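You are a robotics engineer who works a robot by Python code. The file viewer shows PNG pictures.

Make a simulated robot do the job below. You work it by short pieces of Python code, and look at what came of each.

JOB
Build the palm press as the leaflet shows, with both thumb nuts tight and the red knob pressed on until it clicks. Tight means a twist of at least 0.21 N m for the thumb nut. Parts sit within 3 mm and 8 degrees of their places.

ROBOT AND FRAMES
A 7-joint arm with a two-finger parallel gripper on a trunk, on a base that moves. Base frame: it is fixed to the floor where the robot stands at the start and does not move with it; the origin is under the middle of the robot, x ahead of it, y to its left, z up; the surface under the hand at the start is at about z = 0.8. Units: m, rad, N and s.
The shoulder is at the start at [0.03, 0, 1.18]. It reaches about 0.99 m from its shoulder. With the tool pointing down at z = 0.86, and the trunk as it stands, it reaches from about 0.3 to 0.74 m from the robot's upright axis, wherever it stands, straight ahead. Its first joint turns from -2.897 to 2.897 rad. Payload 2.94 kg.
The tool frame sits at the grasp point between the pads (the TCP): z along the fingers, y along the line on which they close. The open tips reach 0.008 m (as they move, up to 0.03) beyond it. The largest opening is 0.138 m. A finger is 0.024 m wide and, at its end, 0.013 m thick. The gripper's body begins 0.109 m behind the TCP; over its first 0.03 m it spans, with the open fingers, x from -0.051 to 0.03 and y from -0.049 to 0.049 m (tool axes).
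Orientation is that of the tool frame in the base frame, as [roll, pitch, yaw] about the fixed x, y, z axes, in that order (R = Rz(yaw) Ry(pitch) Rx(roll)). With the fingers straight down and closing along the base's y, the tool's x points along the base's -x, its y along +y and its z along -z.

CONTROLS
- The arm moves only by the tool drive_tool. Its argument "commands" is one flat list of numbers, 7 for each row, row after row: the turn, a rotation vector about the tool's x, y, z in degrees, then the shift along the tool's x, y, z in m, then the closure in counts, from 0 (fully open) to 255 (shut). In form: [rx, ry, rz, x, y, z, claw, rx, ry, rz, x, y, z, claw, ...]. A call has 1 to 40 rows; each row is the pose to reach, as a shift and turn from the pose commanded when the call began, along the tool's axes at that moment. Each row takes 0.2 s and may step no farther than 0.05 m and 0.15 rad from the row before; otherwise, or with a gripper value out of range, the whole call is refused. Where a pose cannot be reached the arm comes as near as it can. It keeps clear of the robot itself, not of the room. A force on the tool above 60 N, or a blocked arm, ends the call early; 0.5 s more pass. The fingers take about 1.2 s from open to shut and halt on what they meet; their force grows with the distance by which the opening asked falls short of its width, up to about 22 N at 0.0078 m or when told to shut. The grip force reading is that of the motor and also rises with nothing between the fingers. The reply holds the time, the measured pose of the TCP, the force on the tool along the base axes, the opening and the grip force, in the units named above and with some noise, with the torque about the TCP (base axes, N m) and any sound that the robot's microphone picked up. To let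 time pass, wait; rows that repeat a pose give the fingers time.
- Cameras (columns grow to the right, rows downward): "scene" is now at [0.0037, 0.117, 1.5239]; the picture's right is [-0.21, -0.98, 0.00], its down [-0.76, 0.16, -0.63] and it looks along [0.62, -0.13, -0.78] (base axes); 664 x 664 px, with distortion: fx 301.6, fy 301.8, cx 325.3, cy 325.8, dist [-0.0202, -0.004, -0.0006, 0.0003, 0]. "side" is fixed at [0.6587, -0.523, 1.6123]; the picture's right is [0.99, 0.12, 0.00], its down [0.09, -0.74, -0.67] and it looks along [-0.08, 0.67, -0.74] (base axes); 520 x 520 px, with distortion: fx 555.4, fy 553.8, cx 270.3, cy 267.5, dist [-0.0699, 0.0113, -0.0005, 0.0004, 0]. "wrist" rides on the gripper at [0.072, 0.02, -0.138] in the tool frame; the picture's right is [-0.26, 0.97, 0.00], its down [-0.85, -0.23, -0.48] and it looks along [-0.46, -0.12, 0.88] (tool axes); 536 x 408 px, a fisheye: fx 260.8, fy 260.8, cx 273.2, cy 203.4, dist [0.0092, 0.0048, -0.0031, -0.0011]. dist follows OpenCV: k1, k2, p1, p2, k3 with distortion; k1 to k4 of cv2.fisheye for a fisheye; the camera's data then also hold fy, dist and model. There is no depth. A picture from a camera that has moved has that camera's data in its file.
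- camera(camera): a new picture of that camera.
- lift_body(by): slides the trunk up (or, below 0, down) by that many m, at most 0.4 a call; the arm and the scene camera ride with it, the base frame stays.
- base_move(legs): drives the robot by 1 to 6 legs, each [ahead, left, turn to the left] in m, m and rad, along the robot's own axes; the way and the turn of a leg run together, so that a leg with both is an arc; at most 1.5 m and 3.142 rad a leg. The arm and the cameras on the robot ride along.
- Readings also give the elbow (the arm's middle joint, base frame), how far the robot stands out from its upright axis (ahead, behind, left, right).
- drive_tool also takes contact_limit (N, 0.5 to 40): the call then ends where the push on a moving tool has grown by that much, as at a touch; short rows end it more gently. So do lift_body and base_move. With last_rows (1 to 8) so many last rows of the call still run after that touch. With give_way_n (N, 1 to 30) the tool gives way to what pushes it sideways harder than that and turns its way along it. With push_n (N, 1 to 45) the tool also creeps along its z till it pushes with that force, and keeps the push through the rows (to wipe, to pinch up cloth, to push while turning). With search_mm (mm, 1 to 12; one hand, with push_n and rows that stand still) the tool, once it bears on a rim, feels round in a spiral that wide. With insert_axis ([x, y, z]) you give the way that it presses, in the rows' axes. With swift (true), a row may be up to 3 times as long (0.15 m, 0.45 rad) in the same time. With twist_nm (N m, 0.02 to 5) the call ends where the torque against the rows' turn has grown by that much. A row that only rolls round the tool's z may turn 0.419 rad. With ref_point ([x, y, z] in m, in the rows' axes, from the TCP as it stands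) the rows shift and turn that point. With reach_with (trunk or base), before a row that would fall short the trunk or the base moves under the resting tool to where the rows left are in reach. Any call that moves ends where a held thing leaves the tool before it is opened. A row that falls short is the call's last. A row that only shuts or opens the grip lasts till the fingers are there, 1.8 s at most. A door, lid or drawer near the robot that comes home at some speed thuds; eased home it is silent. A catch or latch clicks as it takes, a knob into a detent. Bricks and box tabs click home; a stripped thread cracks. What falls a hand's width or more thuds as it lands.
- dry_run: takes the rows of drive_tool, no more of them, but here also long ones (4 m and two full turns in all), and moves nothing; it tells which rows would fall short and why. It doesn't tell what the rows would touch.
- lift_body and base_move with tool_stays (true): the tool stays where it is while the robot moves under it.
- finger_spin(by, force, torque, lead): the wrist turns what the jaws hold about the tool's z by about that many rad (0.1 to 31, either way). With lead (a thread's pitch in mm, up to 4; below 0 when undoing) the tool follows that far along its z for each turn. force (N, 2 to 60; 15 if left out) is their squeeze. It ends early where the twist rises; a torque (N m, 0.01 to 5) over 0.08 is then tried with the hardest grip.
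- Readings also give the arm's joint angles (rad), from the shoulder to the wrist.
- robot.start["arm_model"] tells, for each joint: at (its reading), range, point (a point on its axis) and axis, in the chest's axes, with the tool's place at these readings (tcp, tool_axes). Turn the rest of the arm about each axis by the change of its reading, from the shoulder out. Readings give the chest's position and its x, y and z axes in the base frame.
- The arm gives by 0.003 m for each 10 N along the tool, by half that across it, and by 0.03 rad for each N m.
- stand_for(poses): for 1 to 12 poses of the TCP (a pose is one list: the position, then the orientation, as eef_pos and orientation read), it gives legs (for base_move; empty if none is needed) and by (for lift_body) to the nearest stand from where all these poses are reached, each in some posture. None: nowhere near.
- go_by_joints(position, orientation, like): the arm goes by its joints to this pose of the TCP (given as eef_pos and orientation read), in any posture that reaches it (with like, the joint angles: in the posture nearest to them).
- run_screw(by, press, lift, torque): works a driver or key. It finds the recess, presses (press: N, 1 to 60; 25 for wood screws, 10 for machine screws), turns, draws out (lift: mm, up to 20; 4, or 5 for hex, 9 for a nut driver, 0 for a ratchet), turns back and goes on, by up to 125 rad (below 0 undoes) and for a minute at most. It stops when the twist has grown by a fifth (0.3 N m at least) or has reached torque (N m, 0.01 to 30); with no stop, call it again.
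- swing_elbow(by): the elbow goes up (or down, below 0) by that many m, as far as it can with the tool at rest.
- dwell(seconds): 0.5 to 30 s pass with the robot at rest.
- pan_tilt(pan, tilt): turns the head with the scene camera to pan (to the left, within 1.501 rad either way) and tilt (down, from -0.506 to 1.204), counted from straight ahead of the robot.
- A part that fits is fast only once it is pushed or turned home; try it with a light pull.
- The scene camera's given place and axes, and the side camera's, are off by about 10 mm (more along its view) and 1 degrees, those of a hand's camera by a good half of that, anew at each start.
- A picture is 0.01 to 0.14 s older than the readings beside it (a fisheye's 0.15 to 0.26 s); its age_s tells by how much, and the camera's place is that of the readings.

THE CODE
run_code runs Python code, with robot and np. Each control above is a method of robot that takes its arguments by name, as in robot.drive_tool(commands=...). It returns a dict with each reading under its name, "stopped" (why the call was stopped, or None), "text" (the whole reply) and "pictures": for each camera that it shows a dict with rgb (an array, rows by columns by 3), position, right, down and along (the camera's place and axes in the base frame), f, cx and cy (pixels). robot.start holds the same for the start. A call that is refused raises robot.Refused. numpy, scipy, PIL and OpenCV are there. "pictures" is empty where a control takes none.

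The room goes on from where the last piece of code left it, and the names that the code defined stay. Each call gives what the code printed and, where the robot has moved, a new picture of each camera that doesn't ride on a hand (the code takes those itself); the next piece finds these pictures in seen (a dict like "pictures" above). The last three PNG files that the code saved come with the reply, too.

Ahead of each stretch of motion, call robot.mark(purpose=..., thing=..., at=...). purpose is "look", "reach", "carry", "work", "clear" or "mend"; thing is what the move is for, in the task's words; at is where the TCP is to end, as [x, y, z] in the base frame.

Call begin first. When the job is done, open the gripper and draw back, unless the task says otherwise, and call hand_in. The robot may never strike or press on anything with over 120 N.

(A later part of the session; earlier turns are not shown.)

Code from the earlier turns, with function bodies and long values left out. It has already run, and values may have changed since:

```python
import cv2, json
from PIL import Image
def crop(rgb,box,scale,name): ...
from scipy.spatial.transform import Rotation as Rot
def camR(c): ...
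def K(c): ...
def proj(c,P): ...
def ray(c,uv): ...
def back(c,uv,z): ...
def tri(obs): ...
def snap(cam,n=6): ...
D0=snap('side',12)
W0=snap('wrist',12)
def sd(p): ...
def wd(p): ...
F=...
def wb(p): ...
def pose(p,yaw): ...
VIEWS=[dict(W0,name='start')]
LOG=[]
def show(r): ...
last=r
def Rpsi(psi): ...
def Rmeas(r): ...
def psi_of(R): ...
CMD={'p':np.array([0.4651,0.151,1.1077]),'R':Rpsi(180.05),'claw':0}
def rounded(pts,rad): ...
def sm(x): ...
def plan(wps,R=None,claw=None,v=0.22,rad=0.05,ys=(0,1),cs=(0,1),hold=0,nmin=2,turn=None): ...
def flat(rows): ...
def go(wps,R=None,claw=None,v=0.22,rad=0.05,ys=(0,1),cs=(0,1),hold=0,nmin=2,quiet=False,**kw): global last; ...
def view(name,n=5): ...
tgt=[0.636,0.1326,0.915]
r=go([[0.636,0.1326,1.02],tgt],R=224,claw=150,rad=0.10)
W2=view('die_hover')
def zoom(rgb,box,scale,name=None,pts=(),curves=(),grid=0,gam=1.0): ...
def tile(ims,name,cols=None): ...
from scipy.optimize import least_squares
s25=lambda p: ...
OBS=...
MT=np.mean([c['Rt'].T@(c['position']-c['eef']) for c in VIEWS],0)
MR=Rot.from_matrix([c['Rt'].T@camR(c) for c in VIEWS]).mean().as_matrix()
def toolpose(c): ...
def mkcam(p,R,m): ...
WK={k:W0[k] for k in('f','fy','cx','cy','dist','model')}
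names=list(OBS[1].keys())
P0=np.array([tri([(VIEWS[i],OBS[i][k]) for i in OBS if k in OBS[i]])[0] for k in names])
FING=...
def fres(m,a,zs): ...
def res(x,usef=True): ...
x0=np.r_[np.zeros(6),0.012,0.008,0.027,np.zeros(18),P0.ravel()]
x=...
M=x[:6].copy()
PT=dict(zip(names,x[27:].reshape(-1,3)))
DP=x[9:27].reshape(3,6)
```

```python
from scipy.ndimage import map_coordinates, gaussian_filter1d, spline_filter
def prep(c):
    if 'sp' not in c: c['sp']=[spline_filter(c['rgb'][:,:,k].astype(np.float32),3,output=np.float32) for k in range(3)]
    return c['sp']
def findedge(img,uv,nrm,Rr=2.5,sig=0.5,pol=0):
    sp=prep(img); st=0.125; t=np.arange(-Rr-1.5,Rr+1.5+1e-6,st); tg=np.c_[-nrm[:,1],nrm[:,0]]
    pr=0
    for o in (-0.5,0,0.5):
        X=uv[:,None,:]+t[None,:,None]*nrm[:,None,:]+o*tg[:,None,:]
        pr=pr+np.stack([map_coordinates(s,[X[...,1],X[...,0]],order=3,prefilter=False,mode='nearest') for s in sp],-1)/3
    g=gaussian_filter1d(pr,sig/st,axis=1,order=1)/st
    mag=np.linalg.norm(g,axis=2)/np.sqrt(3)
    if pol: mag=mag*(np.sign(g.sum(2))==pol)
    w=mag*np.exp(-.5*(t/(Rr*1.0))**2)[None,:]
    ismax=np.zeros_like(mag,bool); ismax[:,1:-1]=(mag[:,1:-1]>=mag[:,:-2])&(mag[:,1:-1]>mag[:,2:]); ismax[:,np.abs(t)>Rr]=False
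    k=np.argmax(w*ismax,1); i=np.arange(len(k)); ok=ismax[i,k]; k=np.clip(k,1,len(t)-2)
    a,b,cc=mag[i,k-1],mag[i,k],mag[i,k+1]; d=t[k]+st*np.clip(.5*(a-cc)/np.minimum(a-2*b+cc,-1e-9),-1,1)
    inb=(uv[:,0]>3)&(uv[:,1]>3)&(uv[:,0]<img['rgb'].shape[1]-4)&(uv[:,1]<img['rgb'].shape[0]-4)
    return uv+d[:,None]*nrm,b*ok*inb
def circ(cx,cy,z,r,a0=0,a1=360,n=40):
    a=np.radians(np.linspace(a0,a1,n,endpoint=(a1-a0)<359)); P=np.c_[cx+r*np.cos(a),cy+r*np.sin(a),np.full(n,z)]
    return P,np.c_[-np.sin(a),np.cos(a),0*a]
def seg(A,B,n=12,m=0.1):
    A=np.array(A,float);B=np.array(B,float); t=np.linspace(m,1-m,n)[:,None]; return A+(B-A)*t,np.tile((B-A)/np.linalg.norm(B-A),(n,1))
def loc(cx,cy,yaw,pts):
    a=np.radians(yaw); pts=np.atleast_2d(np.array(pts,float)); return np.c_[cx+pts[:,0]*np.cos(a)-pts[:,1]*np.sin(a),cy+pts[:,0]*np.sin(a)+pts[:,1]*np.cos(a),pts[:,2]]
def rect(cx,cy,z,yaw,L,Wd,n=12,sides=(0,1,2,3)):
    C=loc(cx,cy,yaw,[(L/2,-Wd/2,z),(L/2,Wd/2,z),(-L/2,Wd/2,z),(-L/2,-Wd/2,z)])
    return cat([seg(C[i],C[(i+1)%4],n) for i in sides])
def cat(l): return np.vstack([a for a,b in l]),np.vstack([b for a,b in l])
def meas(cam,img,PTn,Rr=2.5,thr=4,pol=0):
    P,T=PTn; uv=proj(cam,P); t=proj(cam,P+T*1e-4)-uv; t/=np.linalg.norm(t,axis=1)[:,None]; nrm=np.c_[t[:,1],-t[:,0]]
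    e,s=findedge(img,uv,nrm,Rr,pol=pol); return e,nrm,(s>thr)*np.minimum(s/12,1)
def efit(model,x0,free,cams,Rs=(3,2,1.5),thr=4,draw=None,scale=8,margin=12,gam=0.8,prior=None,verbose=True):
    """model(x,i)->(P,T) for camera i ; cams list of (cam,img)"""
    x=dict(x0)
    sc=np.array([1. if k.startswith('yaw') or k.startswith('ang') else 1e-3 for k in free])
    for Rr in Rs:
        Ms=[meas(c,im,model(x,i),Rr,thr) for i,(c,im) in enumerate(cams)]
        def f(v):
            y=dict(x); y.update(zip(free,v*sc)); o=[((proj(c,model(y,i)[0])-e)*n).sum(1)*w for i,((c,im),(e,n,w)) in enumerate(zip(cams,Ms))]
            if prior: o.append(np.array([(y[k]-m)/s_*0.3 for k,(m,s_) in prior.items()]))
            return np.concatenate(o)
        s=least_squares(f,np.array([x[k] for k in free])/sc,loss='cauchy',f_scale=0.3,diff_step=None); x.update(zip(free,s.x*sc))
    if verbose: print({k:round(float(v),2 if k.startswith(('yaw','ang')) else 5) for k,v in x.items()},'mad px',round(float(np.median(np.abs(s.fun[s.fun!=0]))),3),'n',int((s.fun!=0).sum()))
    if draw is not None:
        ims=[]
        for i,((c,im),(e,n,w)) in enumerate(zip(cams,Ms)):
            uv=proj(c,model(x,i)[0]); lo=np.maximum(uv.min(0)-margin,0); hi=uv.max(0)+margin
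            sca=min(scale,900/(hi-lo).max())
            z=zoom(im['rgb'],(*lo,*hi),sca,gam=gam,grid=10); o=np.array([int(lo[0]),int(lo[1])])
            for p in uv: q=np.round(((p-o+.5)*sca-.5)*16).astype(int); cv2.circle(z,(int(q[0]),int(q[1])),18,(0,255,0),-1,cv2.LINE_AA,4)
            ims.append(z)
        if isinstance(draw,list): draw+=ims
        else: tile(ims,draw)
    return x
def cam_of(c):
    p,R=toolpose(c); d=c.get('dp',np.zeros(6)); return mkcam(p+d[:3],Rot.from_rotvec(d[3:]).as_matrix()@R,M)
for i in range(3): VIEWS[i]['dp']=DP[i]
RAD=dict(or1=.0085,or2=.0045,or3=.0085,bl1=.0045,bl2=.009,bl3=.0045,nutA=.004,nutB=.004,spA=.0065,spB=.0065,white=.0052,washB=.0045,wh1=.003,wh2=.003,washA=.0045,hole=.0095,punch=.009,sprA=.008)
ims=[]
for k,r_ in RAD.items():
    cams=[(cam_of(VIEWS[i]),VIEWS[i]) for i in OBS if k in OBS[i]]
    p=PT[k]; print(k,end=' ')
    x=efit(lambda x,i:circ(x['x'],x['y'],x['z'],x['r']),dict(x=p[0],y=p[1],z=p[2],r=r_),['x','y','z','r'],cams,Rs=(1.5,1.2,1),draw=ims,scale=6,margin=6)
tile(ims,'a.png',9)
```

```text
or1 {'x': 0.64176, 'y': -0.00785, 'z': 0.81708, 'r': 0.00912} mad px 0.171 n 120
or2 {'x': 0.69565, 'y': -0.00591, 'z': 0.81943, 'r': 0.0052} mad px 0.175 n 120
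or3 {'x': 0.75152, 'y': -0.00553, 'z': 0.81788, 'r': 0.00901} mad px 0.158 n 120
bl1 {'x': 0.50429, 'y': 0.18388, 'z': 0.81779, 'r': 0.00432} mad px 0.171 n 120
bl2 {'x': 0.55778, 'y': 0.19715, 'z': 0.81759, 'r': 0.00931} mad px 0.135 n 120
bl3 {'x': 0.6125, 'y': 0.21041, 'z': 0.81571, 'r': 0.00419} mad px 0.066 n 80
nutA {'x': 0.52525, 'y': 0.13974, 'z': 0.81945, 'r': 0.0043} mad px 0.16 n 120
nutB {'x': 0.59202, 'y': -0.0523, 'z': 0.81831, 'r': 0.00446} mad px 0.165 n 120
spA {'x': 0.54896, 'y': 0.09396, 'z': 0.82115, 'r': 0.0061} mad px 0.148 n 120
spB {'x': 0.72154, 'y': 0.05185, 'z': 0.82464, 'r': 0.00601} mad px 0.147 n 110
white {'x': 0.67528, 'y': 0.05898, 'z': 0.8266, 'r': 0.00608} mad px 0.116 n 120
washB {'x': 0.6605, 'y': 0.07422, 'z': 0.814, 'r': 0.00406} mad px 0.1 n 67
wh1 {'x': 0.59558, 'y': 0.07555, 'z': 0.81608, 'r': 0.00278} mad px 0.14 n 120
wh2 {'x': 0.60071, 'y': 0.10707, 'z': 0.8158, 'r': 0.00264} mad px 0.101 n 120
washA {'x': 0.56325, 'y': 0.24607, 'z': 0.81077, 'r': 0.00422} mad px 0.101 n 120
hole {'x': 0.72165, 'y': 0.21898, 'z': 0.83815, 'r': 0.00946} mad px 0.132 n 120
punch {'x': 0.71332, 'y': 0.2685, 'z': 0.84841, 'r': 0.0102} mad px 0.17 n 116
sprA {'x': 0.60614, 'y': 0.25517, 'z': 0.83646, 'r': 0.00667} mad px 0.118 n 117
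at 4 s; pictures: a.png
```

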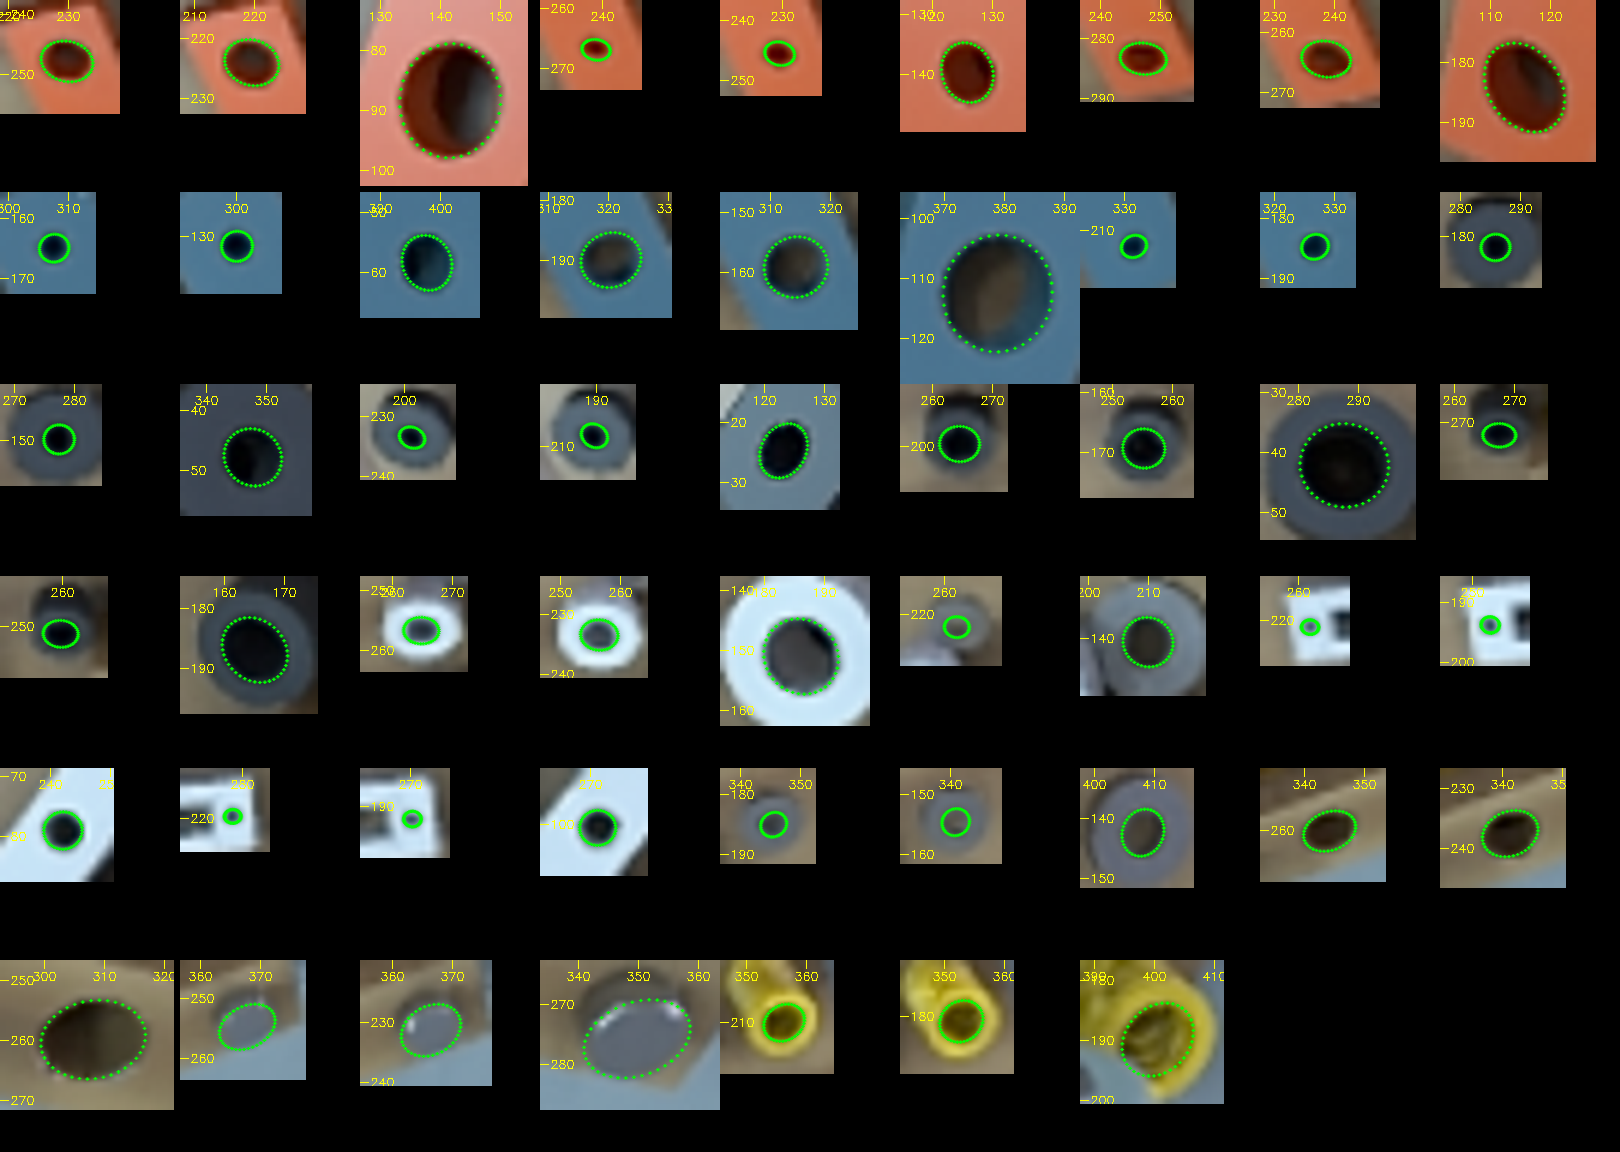

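```python
RAD.update(or1=.009,or2=.005,or3=.009,bl1=.0044,bl2=.0093,bl3=.0044,nutA=.0043,nutB=.0043,spA=.0062,spB=.0062,white=.0061,wh1=.0027,wh2=.0027,washA=.0043,washB=.0043)
GROUPS=[('or1','or2','or3'),('bl1','bl2','bl3'),('wh1','wh2'),('nutA','nutB'),('spA','spB'),('washA','washB')]
def observe(i,ks,seed=None,draw=None,Rs=(2,1.3,1)):
    c=VIEWS[i]; cam=cam_of(c); o={}
    for k in ks:
        p=PT[k] if seed is None else back(cam,seed[k],PT[k][2])[0]
        x=efit(lambda x,j:circ(x['x'],x['y'],p[2],x['r']),dict(x=p[0],y=p[1],r=RAD[k]),['x','y','r'],[(cam,c)],Rs=Rs,verbose=False,draw=draw,scale=5,margin=5,prior={'r':(RAD[k],0.0002)})
        o[k]=proj(cam,[x['x'],x['y'],p[2]])[0]
    return o
OB={i:observe(i,[k for k in OBS[i] if k not in('brB','punch','sprA') and not(k=='washB' and i<2)],OBS[i]) for i in OBS}
def bundle(verbose=True):
    global M
    vs=sorted(OB); ns=sorted({k for i in vs for k in OB[i]}); nv=len(vs); nf=len(FING)
    TP={i:toolpose(VIEWS[i]) for i in vs}
    idx={i:[ns.index(k) for k in OB[i]] for i in vs}; UV={i:np.array(list(OB[i].values())) for i in vs}
    P0=np.array([PT[k] for k in ns])
    def res(x):
        m=x[:6]; a=x[6]; zs=x[7:7+nf]; dp=x[7+nf:7+nf+6*nv].reshape(nv,6); P=x[7+nf+6*nv:].reshape(-1,3)
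        o=[m[:3]/0.006,m[3:]/0.01,[(a-0.012)/0.001,(zs[0]-0.008)/0.0007],(zs[1:]-0.029)/0.005,dp[:,:3].ravel()/0.00035,dp[:,3:].ravel()/0.0009,(P-P0).ravel()/0.02]
        for j,i in enumerate(vs):
            p,R=TP[i]; c=mkcam(p+dp[j,:3],Rot.from_rotvec(dp[j,3:]).as_matrix()@R,m)
            o.append((proj(c,P[idx[i]])-UV[i]).ravel()/0.2)
        for g in GROUPS:
            g=[ns.index(k) for k in g if k in ns]
            for a_,b_ in zip(g,g[1:]): o.append([(P[a_,2]-P[b_,2])/0.0001])
        for (a_,b_) in VERT:
            if a_ in ns and b_ in ns: o.append((P[ns.index(a_),:2]-P[ns.index(b_),:2])/0.0001)
        o.append(fres(m,a,zs)/0.4)
        return np.concatenate(o)
    x0=np.r_[M,0.012,0.008,[0.029]*(nf-1),np.concatenate([VIEWS[i].get('dp',np.zeros(6)) for i in vs]),P0.ravel()]
    s=least_squares(res,x0,x_scale=0.001,loss='soft_l1',f_scale=2); x=s.x; C=np.linalg.inv(s.jac.T@s.jac); sdv=np.sqrt(np.diag(C))
    M=x[:6].copy()
    for j,i in enumerate(vs): VIEWS[i]['dp']=x[7+nf+6*j:7+nf+6*j+6].copy()
    PT.update(zip(ns,x[7+nf+6*nv:].reshape(-1,3).copy()))
    print('cost',round(s.cost,1),'dof',len(s.fun)-len(x),'m',np.round(x[:7+nf]*1e3,2),'\n sd',np.round(sdv[:7+nf]*1e3,2))
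    if verbose:
        print('dp',np.round(x[7+nf:7+nf+6*nv].reshape(nv,6)*1e3,2).tolist())
        for k,sd_ in zip(ns,sdv[7+nf+6*nv:].reshape(-1,3)): print(k,np.round(PT[k],4),np.round(sd_*1e3,1))
    return s
VERT=[]
np.set_printoptions(suppress=True,linewidth=160)
s=bundle()
print(np.linalg.norm(PT['or1']-PT['or3']),np.linalg.norm(PT['bl1']-PT['bl3']),np.linalg.norm(PT['wh1']-PT['wh2']))
cams=[(cam_of(VIEWS[i]),VIEWS[i]) for i in range(3)]
q=back(cams[2][0],[s25(p) for p in [(611,357),(646,464),(731,444),(700,335)]],0.819); print(q,q.mean(0))
die=efit(lambda x,i:rect(x['x'],x['y'],x['z'],x['yaw'],x['L'],x['W']),dict(x=q.mean(0)[0],y=q.mean(0)[1],z=.819,yaw=44,L=.043,W=.033),['x','y','z','yaw','L','W'],cams,Rs=(1.5,1.2,1),draw='a.png',scale=9)
```

```text
cost 13.7 dof 114 m [-5.94 -8.19  4.23 -5.47  8.45 -4.14 11.68  7.98 28.54] 
 sd [0.29 0.35 0.74 1.49 1.74 1.67 0.11 0.68 0.82]
dp [[-0.17, -0.02, 0.21, 0.0, -0.04, -0.4], [0.38, 0.11, -0.12, 0.48, -0.35, -0.18], [-0.17, -0.1, -0.09, -0.56, -0.07, 0.75]]
bl1 [0.5042 0.1838 0.8172] [0.4 0.5 1. ]
bl2 [0.5577 0.1971 0.8172] [0.4 0.5 1. ]
bl3 [0.6113 0.2102 0.8172] [0.6 0.5 1. ]
hole [0.7216 0.219  0.8376] [0.8 0.6 1.3]
nutA [0.5251 0.1397 0.8185] [0.4 0.4 1. ]
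nutB [ 0.5919 -0.0524  0.8185] [0.6 0.7 1.1]
or1 [ 0.642  -0.0084  0.816 ] [0.7 0.7 1.5]
or2 [ 0.6974 -0.0074  0.816 ] [0.9 0.7 1.5]
or3 [ 0.7527 -0.0064  0.816 ] [1.2 0.8 1.5]
spA [0.5489 0.0938 0.8205] [0.5 0.4 1.1]
spB [0.7241 0.051  0.8205] [0.8 0.6 1.1]
washA [0.5631 0.2461 0.81  ] [0.5 0.5 1.1]
washB [0.6618 0.0737 0.81  ] [0.6 0.5 1.1]
wh1 [0.5956 0.0753 0.8154] [0.5 0.4 1.1]
wh2 [0.6007 0.1069 0.8154] [0.5 0.4 1.1]
white [0.6756 0.0587 0.8256] [0.9 0.6 1.8]
0.1107678067547816 0.11027859473430265 0.03200563827635214
[[0.64555731 0.10342452 0.819     ]
 [0.67752479 0.13463412 0.819     ]
 [0.654254   0.15920822 0.819     ]
 [0.62288736 0.12775736 0.819     ]] [0.65005587 0.13125605 0.819     ]
{'x': 0.64992, 'y': 0.13085, 'z': 0.81987, 'yaw': 44.45, 'L': 0.04419, 'W': 0.03419} mad px 0.132 n 143
at 4 s; pictures: a.png
```

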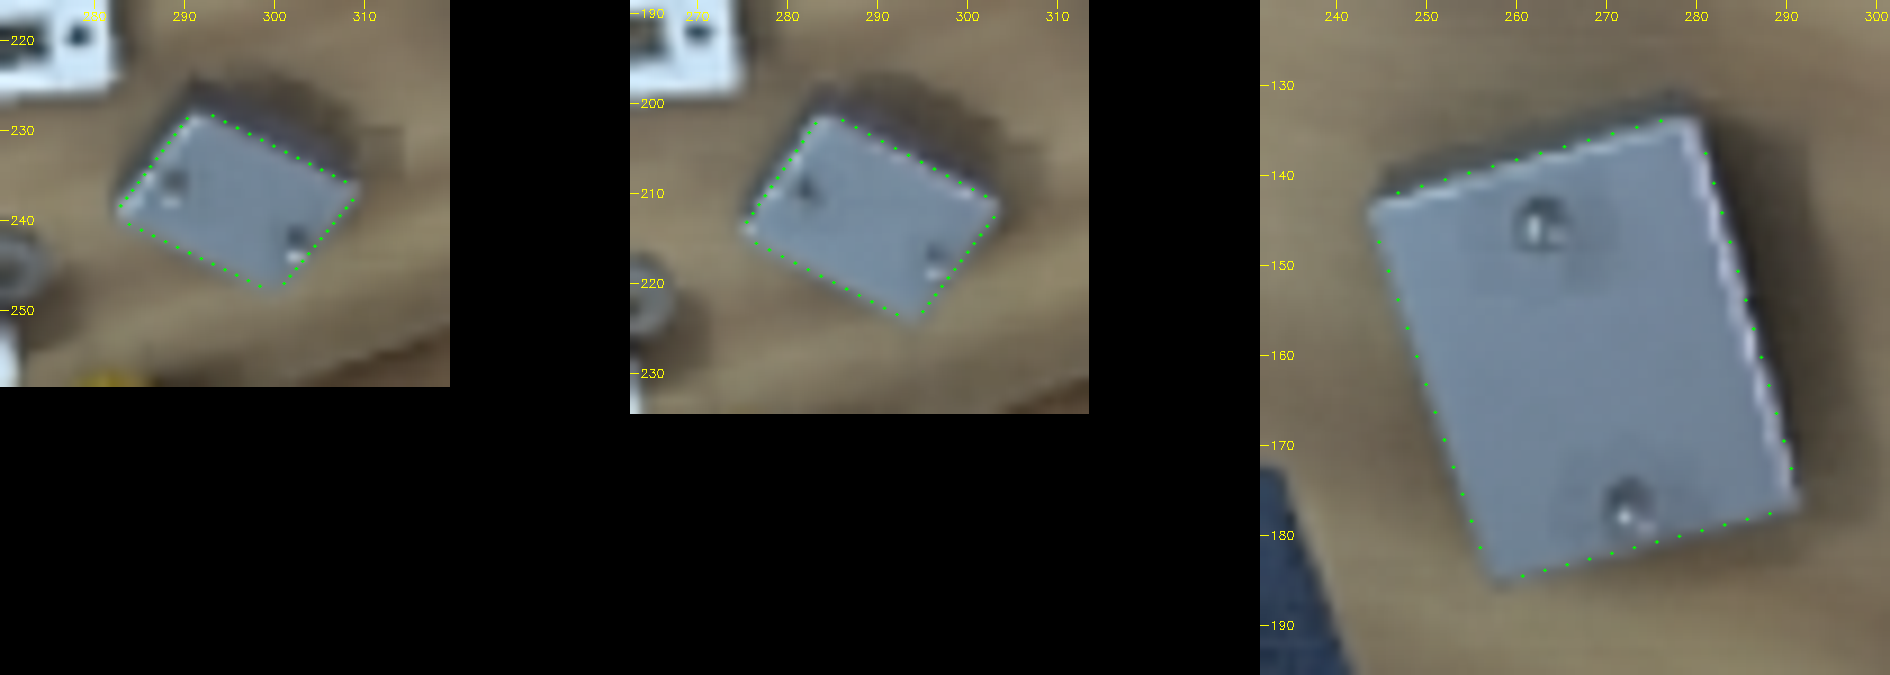

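```python
SOB={k:sd(F[k][0]) for k in('or1','or2','or3','bl1','bl2','bl3','nutA','nutB','spA','spB','white','wh1','wh2','washA','hole')}
def adj(c,m):
    Rc=camR(c)@Rot.from_rotvec(m[3:]).as_matrix(); o={k:v for k,v in c.items() if k not in('rgb','sp')}; o.update(position=c['position']+m[:3],right=Rc[:,0],down=Rc[:,1],along=Rc[:,2]); return o
def calside():
    global SIDE
    ks=list(SOB); P=np.array([PT[k] for k in ks]); uv=np.array([SOB[k] for k in ks])
    s=least_squares(lambda m:np.r_[(proj(adj(D0,m),P)-uv).ravel()/0.25,m[:3]/0.01,m[3:]/0.015],np.zeros(6),x_scale=.001); SIDE=adj(D0,s.x)
    print(np.round(s.x*1e3,1),'rms px',np.round(np.std(s.fun[:-6])*.25,2))
calside()
for k in SOB:
    p=back(SIDE,SOB[k],PT[k][2])[0]
    x=efit(lambda x,j:circ(x['x'],x['y'],p[2],x['r']),dict(x=p[0],y=p[1],r=RAD.get(k,.009)),['x','y','r'],[(SIDE,D0)],Rs=(1.5,1,1),verbose=False,prior={'r':(RAD[k],0.0002)})
    SOB[k]=proj(SIDE,[x['x'],x['y'],p[2]])[0]
calside()
c0=cam_of(VIEWS[0])
for k,a,b in [('post1',(180,598),(484,661)),('post2',(160,885),(169,875)),('b1',(102,686),(726,130)),('b2',(357,671),(993,533)),('b3',(354,1098),(485,828)),('b4',(63,1113),(245,490)),
              ('p1',(175,826),(609,396)),('p2',(265,823),(697,535))]:
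    p,e=tri([(SIDE,sd(a)),(c0,wb(b))]); print(k,np.round(p,4),np.round(e,4))
cams=[(c0,VIEWS[0]),(cam_of(VIEWS[1]),VIEWS[1]),(SIDE,D0)]
ims=[]
bs=efit(lambda x,i:rect(x['x'],x['y'],x['z'],x['yaw'],x['L'],x['W']),dict(x=.449,y=-.173,z=.814,yaw=101.2,L=.18,W=.105),['x','y','z','yaw','L','W'],cams,Rs=(3,2,1),draw=ims,scale=6)
tile(ims+[zoom(D0['rgb'],(130,410,190,465),14,grid=10,gam=.8)],'a.png',2)
```

```text
[ 2.7 -4.4  9.7 -1.7 14.5 -2.8] rms px 0.14
[ 2.  -6.4  7.   1.7 15.2 -4.7] rms px 0.1
post1 [ 0.4388 -0.118   0.9285] [0.0002 0.0002]
post2 [ 0.4606 -0.2273  0.9275] [0.0002 0.0002]
b1 [ 0.3821 -0.0959  0.8152] [0.0007 0.0007]
b2 [ 0.4833 -0.0752  0.8145] [0.0004 0.0004]
b3 [ 0.5187 -0.2492  0.813 ] [0.0008 0.0008]
b4 [ 0.4162 -0.2682  0.8127] [0.0001 0.0001]
p1 [ 0.4272 -0.1522  0.8132] [0.0001 0.0001]
p2 [ 0.4628 -0.1464  0.814 ] [0.0008 0.0008]
{'x': 0.44964, 'y': -0.17263, 'z': 0.81542, 'yaw': 101.03, 'L': 0.17726, 'W': 0.10196} mad px 0.174 n 131
at 4 s; pictures: a.png
```

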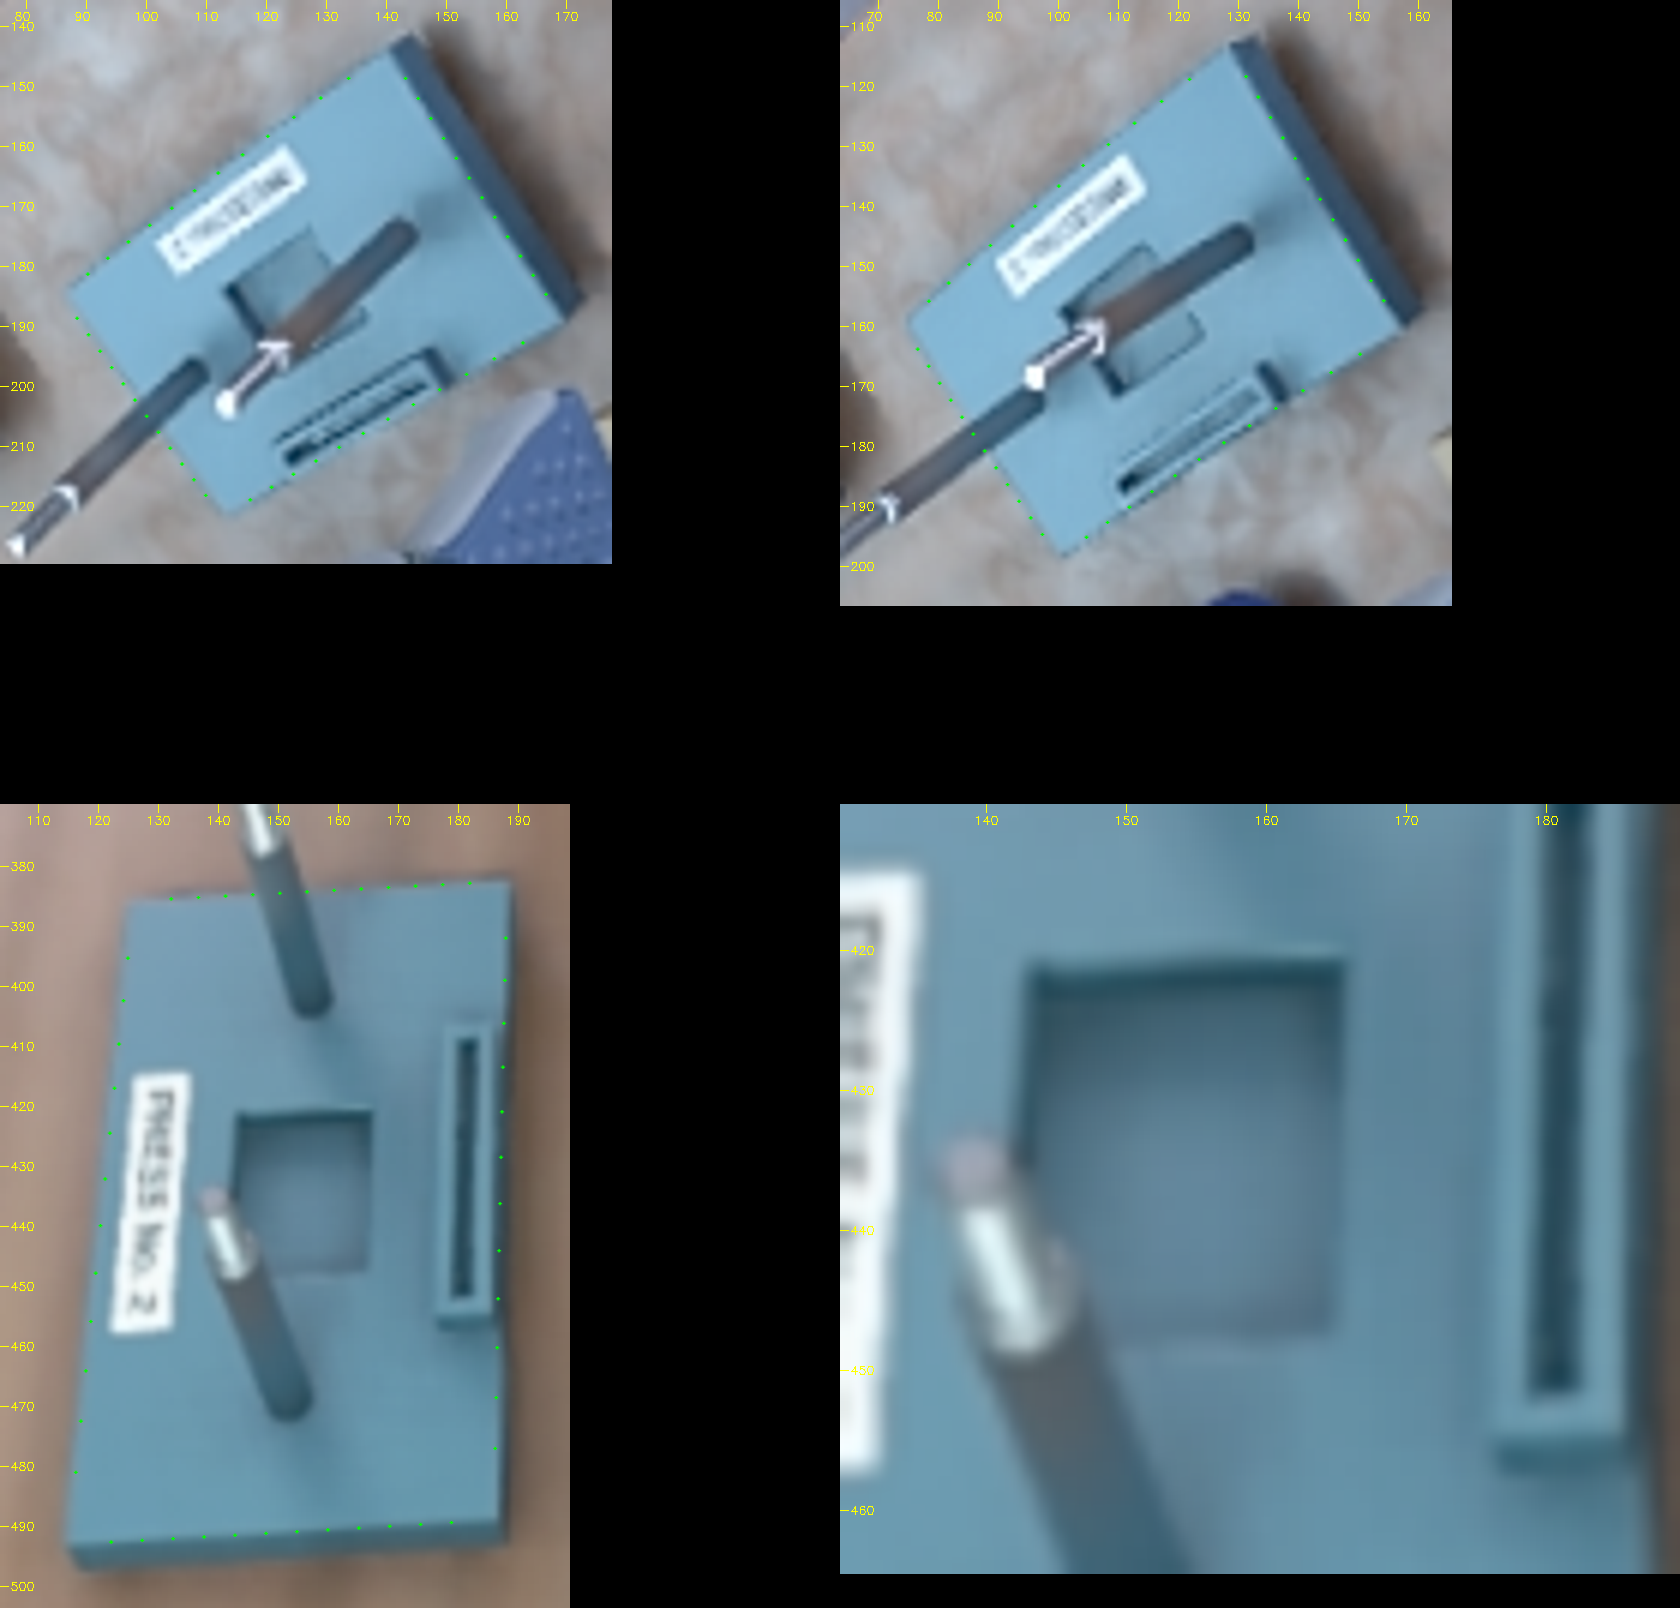

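```python
def claw_for(w): return int(round(255*(1-w/0.138)))
tgt=[0.6499,0.1309,0.8432]
robot.mark(purpose='reach',thing='die block',at=tgt)
r=go([[0.6499,0.1309,0.885],tgt],R=224.6,claw=claw_for(0.046),v=0.12,rad=0.03,hold=1)
W3=view('die_pre'); c3=cam_of(W3)
x=efit(lambda x,i:rect(x['x'],x['y'],x['z'],x['yaw'],x['L'],x['W']),dict(die,L=.044,W=.034),['x','y','z','yaw'],[(c3,W3)],Rs=(2.5,1.5,1))
zoom(W3['rgb'],(150,60,420,290),4,'a.png',grid=20,gam=.8,curves=[proj(c3,rect(x['x'],x['y'],x['z'],x['yaw'],x['L'],x['W'])[0])])
```

```text
t 5.4 pos [0.6495, 0.131, 0.843] ori [3.141, -0.006, -2.369] F [-0.3, -0.2, -0.5] M [0.0, -0.02, -0.02] w 0.0461 gf 0.1 stop None
  >> joints allow a turn about the tool's z of: [4.189, -3.142]
   n 5 meas-cmd mm [-0.4  0.1 -0.2] rot mrad [-3.8  4.7 -5.8]
{'x': 0.64877, 'y': 0.13091, 'z': 0.82112, 'yaw': 44.67, 'L': 0.044, 'W': 0.034} mad px 0.112 n 48
at 5 s; pictures: scene, side, a.png
```

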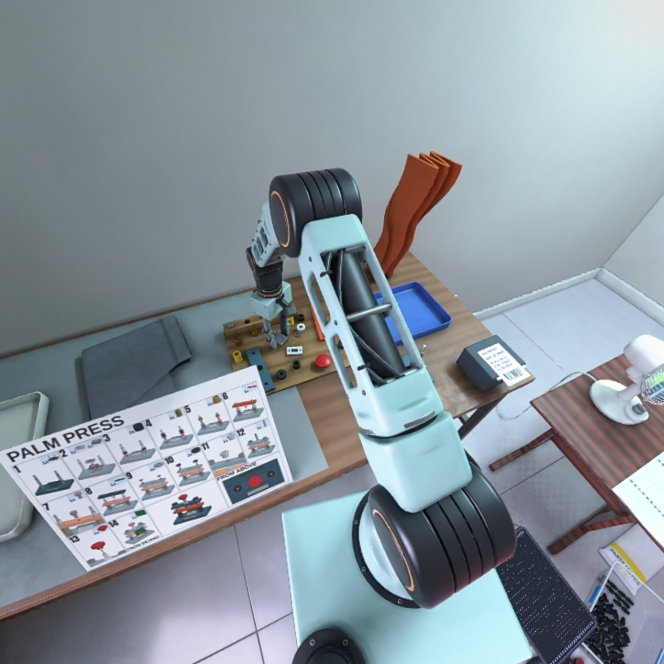

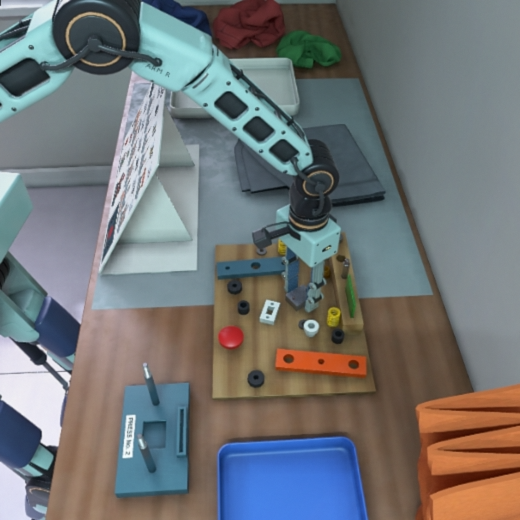

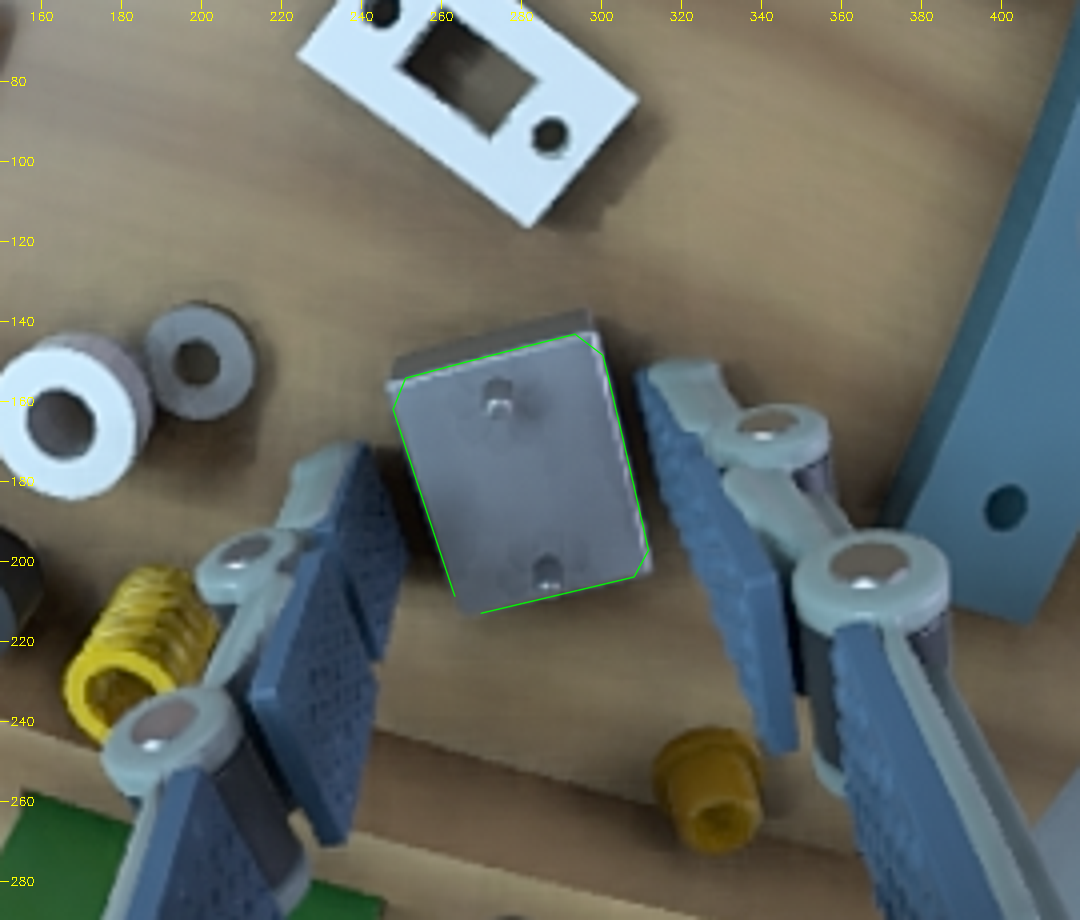

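```python
def grip(claw,n=1):
    global last
    r=robot.drive_tool(commands=[0,0,0,0,0,0,float(claw)]*n); last=r; CMD['claw']=claw; show(r); return r
r=grip(255)
W4=view('die_grip')
assert 0.029<r['grip_width']<0.037
tgt=[0.4496,-0.1727,0.965]
robot.mark(purpose='carry',thing='die block',at=[0.4496,-0.1727,0.846])
r=go([[0.6499,0.1309,0.97],[0.4496,-0.1727,1.02],tgt],R=281.1,rad=[0.09,0.045],ys=(0.12,0.9),hold=1)
W5=view('die_over'); crop(W5['rgb'],(0,0,536,408),2.5,'a.png')
```

```text
t 6.2 pos [0.6496, 0.131, 0.8431] ori [3.14, -0.004, -2.362] F [1.0, 1.0, -0.4] M [0.0, 0.0, -0.03] w 0.0339 gf 21.7 stop None
  >> mean force: [0.42, 0.12, 0.07] | joints allow a turn about the tool's z of: [4.189, -3.142]
t 10.0 pos [0.4496, -0.1727, 0.9657] ori [-3.141, 0.003, -1.38] F [-0.1, 0.1, -1.2] M [0.01, 0.01, 0.02] w 0.0339 gf 22.5 stop None
  >> joints allow a turn about the tool's z of: [6.109, -1.745]
   n 17 meas-cmd mm [0.  0.  0.7] rot mrad [ 3.1 -0.  -2.9]
at 10 s; pictures: scene, side, a.png
```

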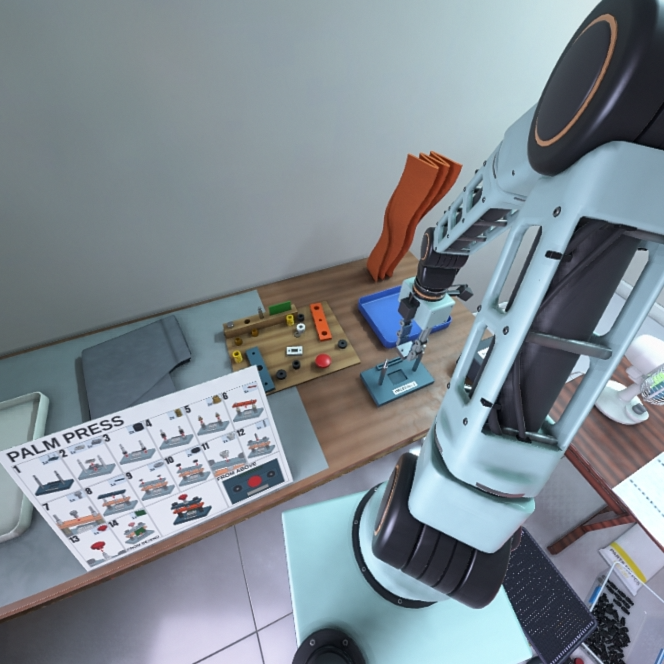

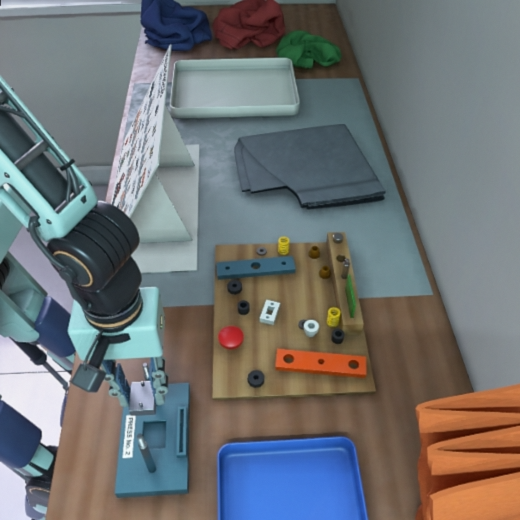

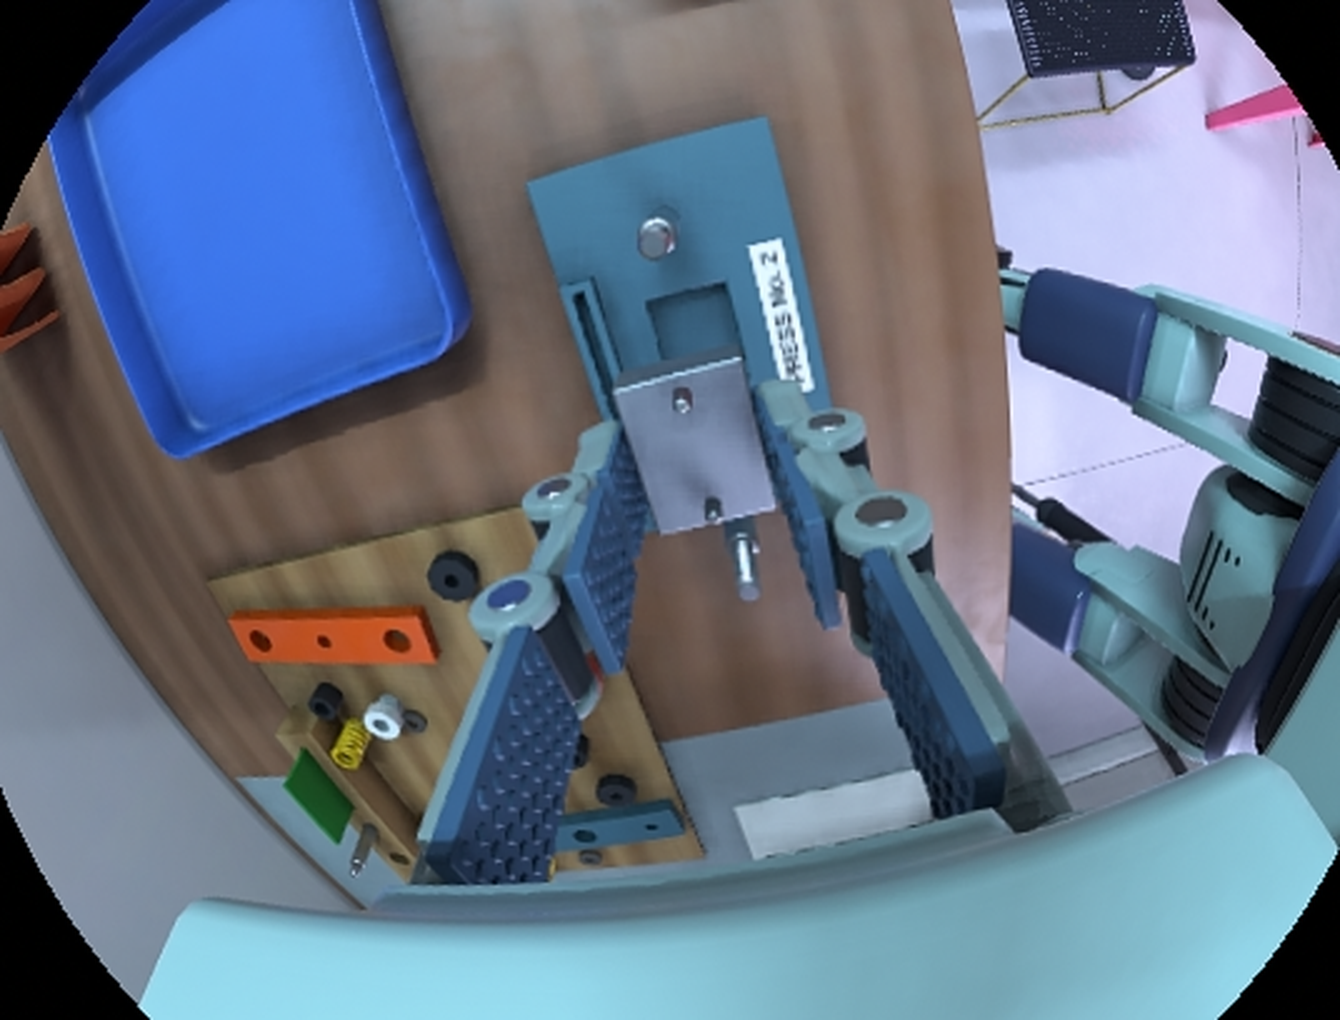

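```python
ims=[]
OB[3]=observe(3,['white','washB','wh1','wh2','bl3','or2','or1','hole','bl2'],draw=ims)
OB[5]=observe(5,['or1','or2','or3','nutB','white','spB','bl1','bl2','nutA','washB'],draw=ims)
tile(ims,'a.png',10)
zoom(W5['rgb'],(200,35,350,250),6,'b.png',grid=10,gam=.8)
```

```text
at 10 s; pictures: a.png, b.png
```

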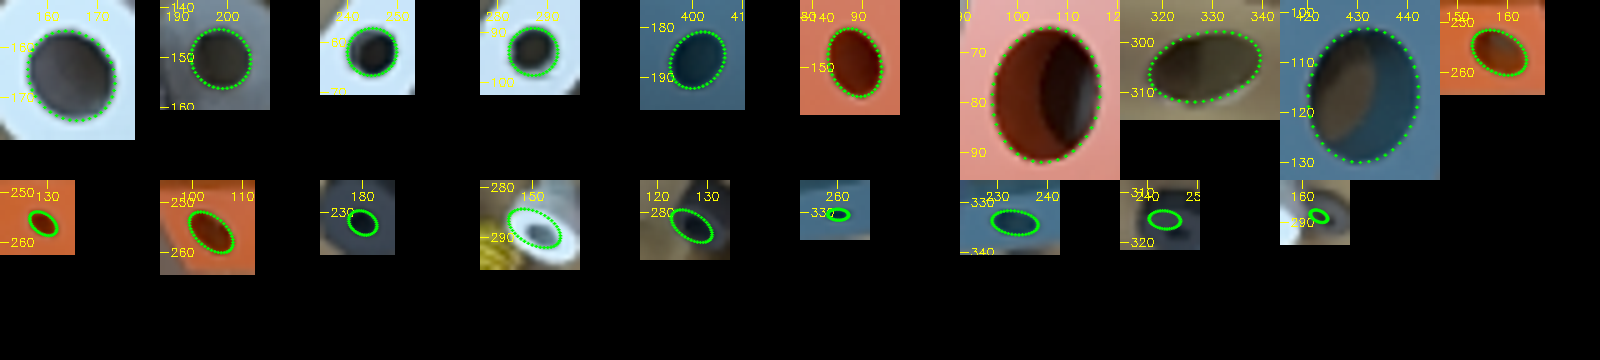

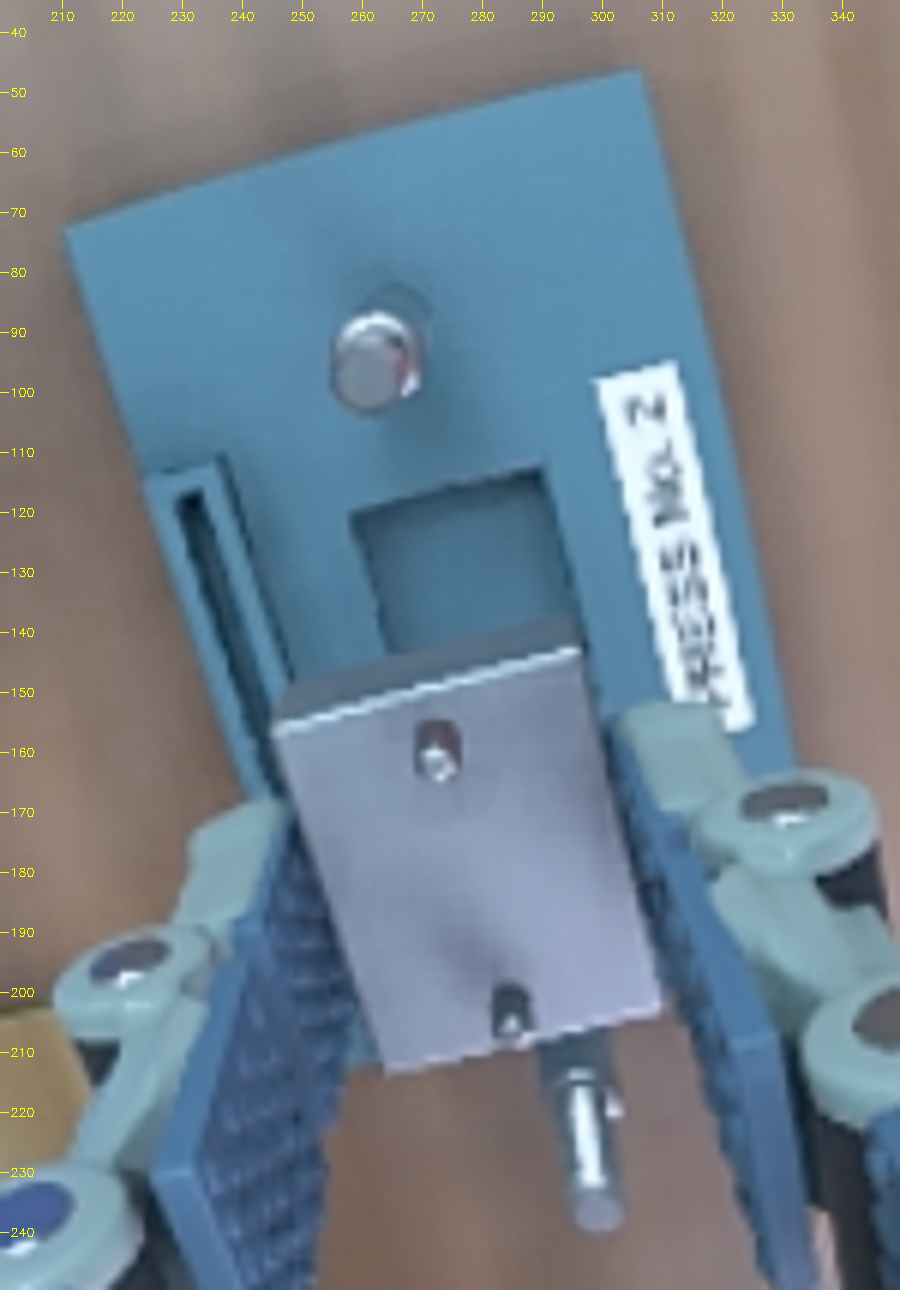

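```python
for k in('white','nutA','washB','spB'): OB[5].pop(k)
def segs(x,lst,z,n=14):
    return cat([seg(*loc(x['x'],x['y'],x['yaw'],[(a[0],a[1],z),(b[0],b[1],z)]),n=n,m=0.05) for a,b in lst])
# base frame: u along posts (yaw 101), v = u rotated +90 (toward the robot)
def corners(x,z): return loc(x['x'],x['y'],x['yaw'],[(x['L']/2,x['W']/2,z),(x['L']/2,-x['W']/2,z),(-x['L']/2,-x['W']/2,z),(-x['L']/2,x['W']/2,z)])
ims=[]
ZB=0.8145
for i in (0,1):
    cam=cam_of(VIEWS[i])
    x=efit(lambda x,j:rect(x['x'],x['y'],ZB,x['yaw'],x['L'],x['W'],n=24),dict(bs),['x','y','yaw','L','W'],[(cam,VIEWS[i])],Rs=(2,1.3,1),draw=ims,scale=5)
    for k,p in zip(('b1','b2','b3','b4'),corners(x,ZB)): OB[i][k]=proj(cam,p)[0]; PT.setdefault(k,p)
cam=cam_of(W5)
x=efit(lambda x,j:segs(x,[((-x['L']/2,-x['W']/2),(-x['L']/2,x['W']/2)),((-x['L']/2,-x['W']/2),(-.045,-x['W']/2)),((-x['L']/2,x['W']/2),(.03,x['W']/2))],ZB,20),dict(bs),['x','y','yaw','W'],[(cam,W5)],Rs=(4,2,1),draw=ims,scale=5)
for k,p in list(zip(('b1','b2','b3','b4'),corners(x,ZB)))[2:]: OB[5][k]=proj(cam,p)[0]
GROUPS.append(('b1','b2','b3','b4'))
s=bundle()
tile(ims,'a.png')
```

```text
{'x': 0.44849, 'y': -0.1715, 'z': 0.81542, 'yaw': 101.17, 'L': 0.17346, 'W': 0.09949} mad px 0.082 n 90
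{'x': 0.44917, 'y': -0.17204, 'z': 0.81542, 'yaw': 101.09, 'L': 0.17447, 'W': 0.10128} mad px 0.097 n 94
{'x': 0.44952, 'y': -0.16864, 'z': 0.81542, 'yaw': 101.19, 'L': 0.17726, 'W': 0.09808} mad px 0.073 n 51
cost 55.8 dof 167 m [-6.22 -8.06  4.09 -3.59  7.6  -2.56 11.68  7.95 28.62] 
 sd [0.24 0.28 0.74 1.05 1.28 1.43 0.11 0.68 0.82]
dp [[0.2, 0.03, -0.03, 0.09, -0.2, 0.83], [0.56, 0.03, -0.56, 1.07, -0.43, 0.56], [-0.99, 0.26, -0.2, -0.16, 0.28, 0.74], [0.05, 0.19, 0.04, 0.36, -0.11, -0.65], [-0.1, -0.71, 1.27, -0.42, -1.13, -4.13]]
b1 [ 0.3824 -0.0962  0.8134] [0.5 0.6 1.2]
b2 [ 0.4811 -0.0768  0.8133] [0.5 0.5 1.2]
b3 [ 0.5149 -0.2476  0.8133] [0.5 0.6 1.2]
b4 [ 0.4171 -0.2663  0.8134] [0.6 0.6 1.2]
bl1 [0.5035 0.184  0.8185] [0.3 0.4 0.9]
bl2 [0.5568 0.197  0.8185] [0.3 0.3 0.9]
bl3 [0.6101 0.2102 0.8185] [0.4 0.4 0.9]
hole [0.7204 0.2189 0.8378] [0.6 0.5 1. ]
nutA [0.5243 0.1401 0.8194] [0.3 0.3 0.9]
nutB [ 0.5903 -0.0514  0.8194] [0.4 0.4 0.9]
or1 [ 0.6404 -0.0075  0.817 ] [0.4 0.3 0.9]
or2 [ 0.6955 -0.0066  0.8169] [0.4 0.4 0.9]
or3 [ 0.7506 -0.0057  0.8169] [0.5 0.4 0.9]
spA [0.5479 0.0943 0.8218] [0.3 0.3 1. ]
spB [0.722  0.0516 0.8218] [0.6 0.4 1. ]
washA [0.5623 0.246  0.811 ] [0.4 0.5 1. ]
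washB [0.6602 0.0741 0.811 ] [0.4 0.3 1. ]
wh1 [0.5944 0.0759 0.8165] [0.3 0.3 1. ]
wh2 [0.5994 0.1073 0.8165] [0.3 0.3 1. ]
white [0.6739 0.0593 0.8267] [0.8 0.4 1.6]
at 10 s; pictures: none, as the robot has not moved
```

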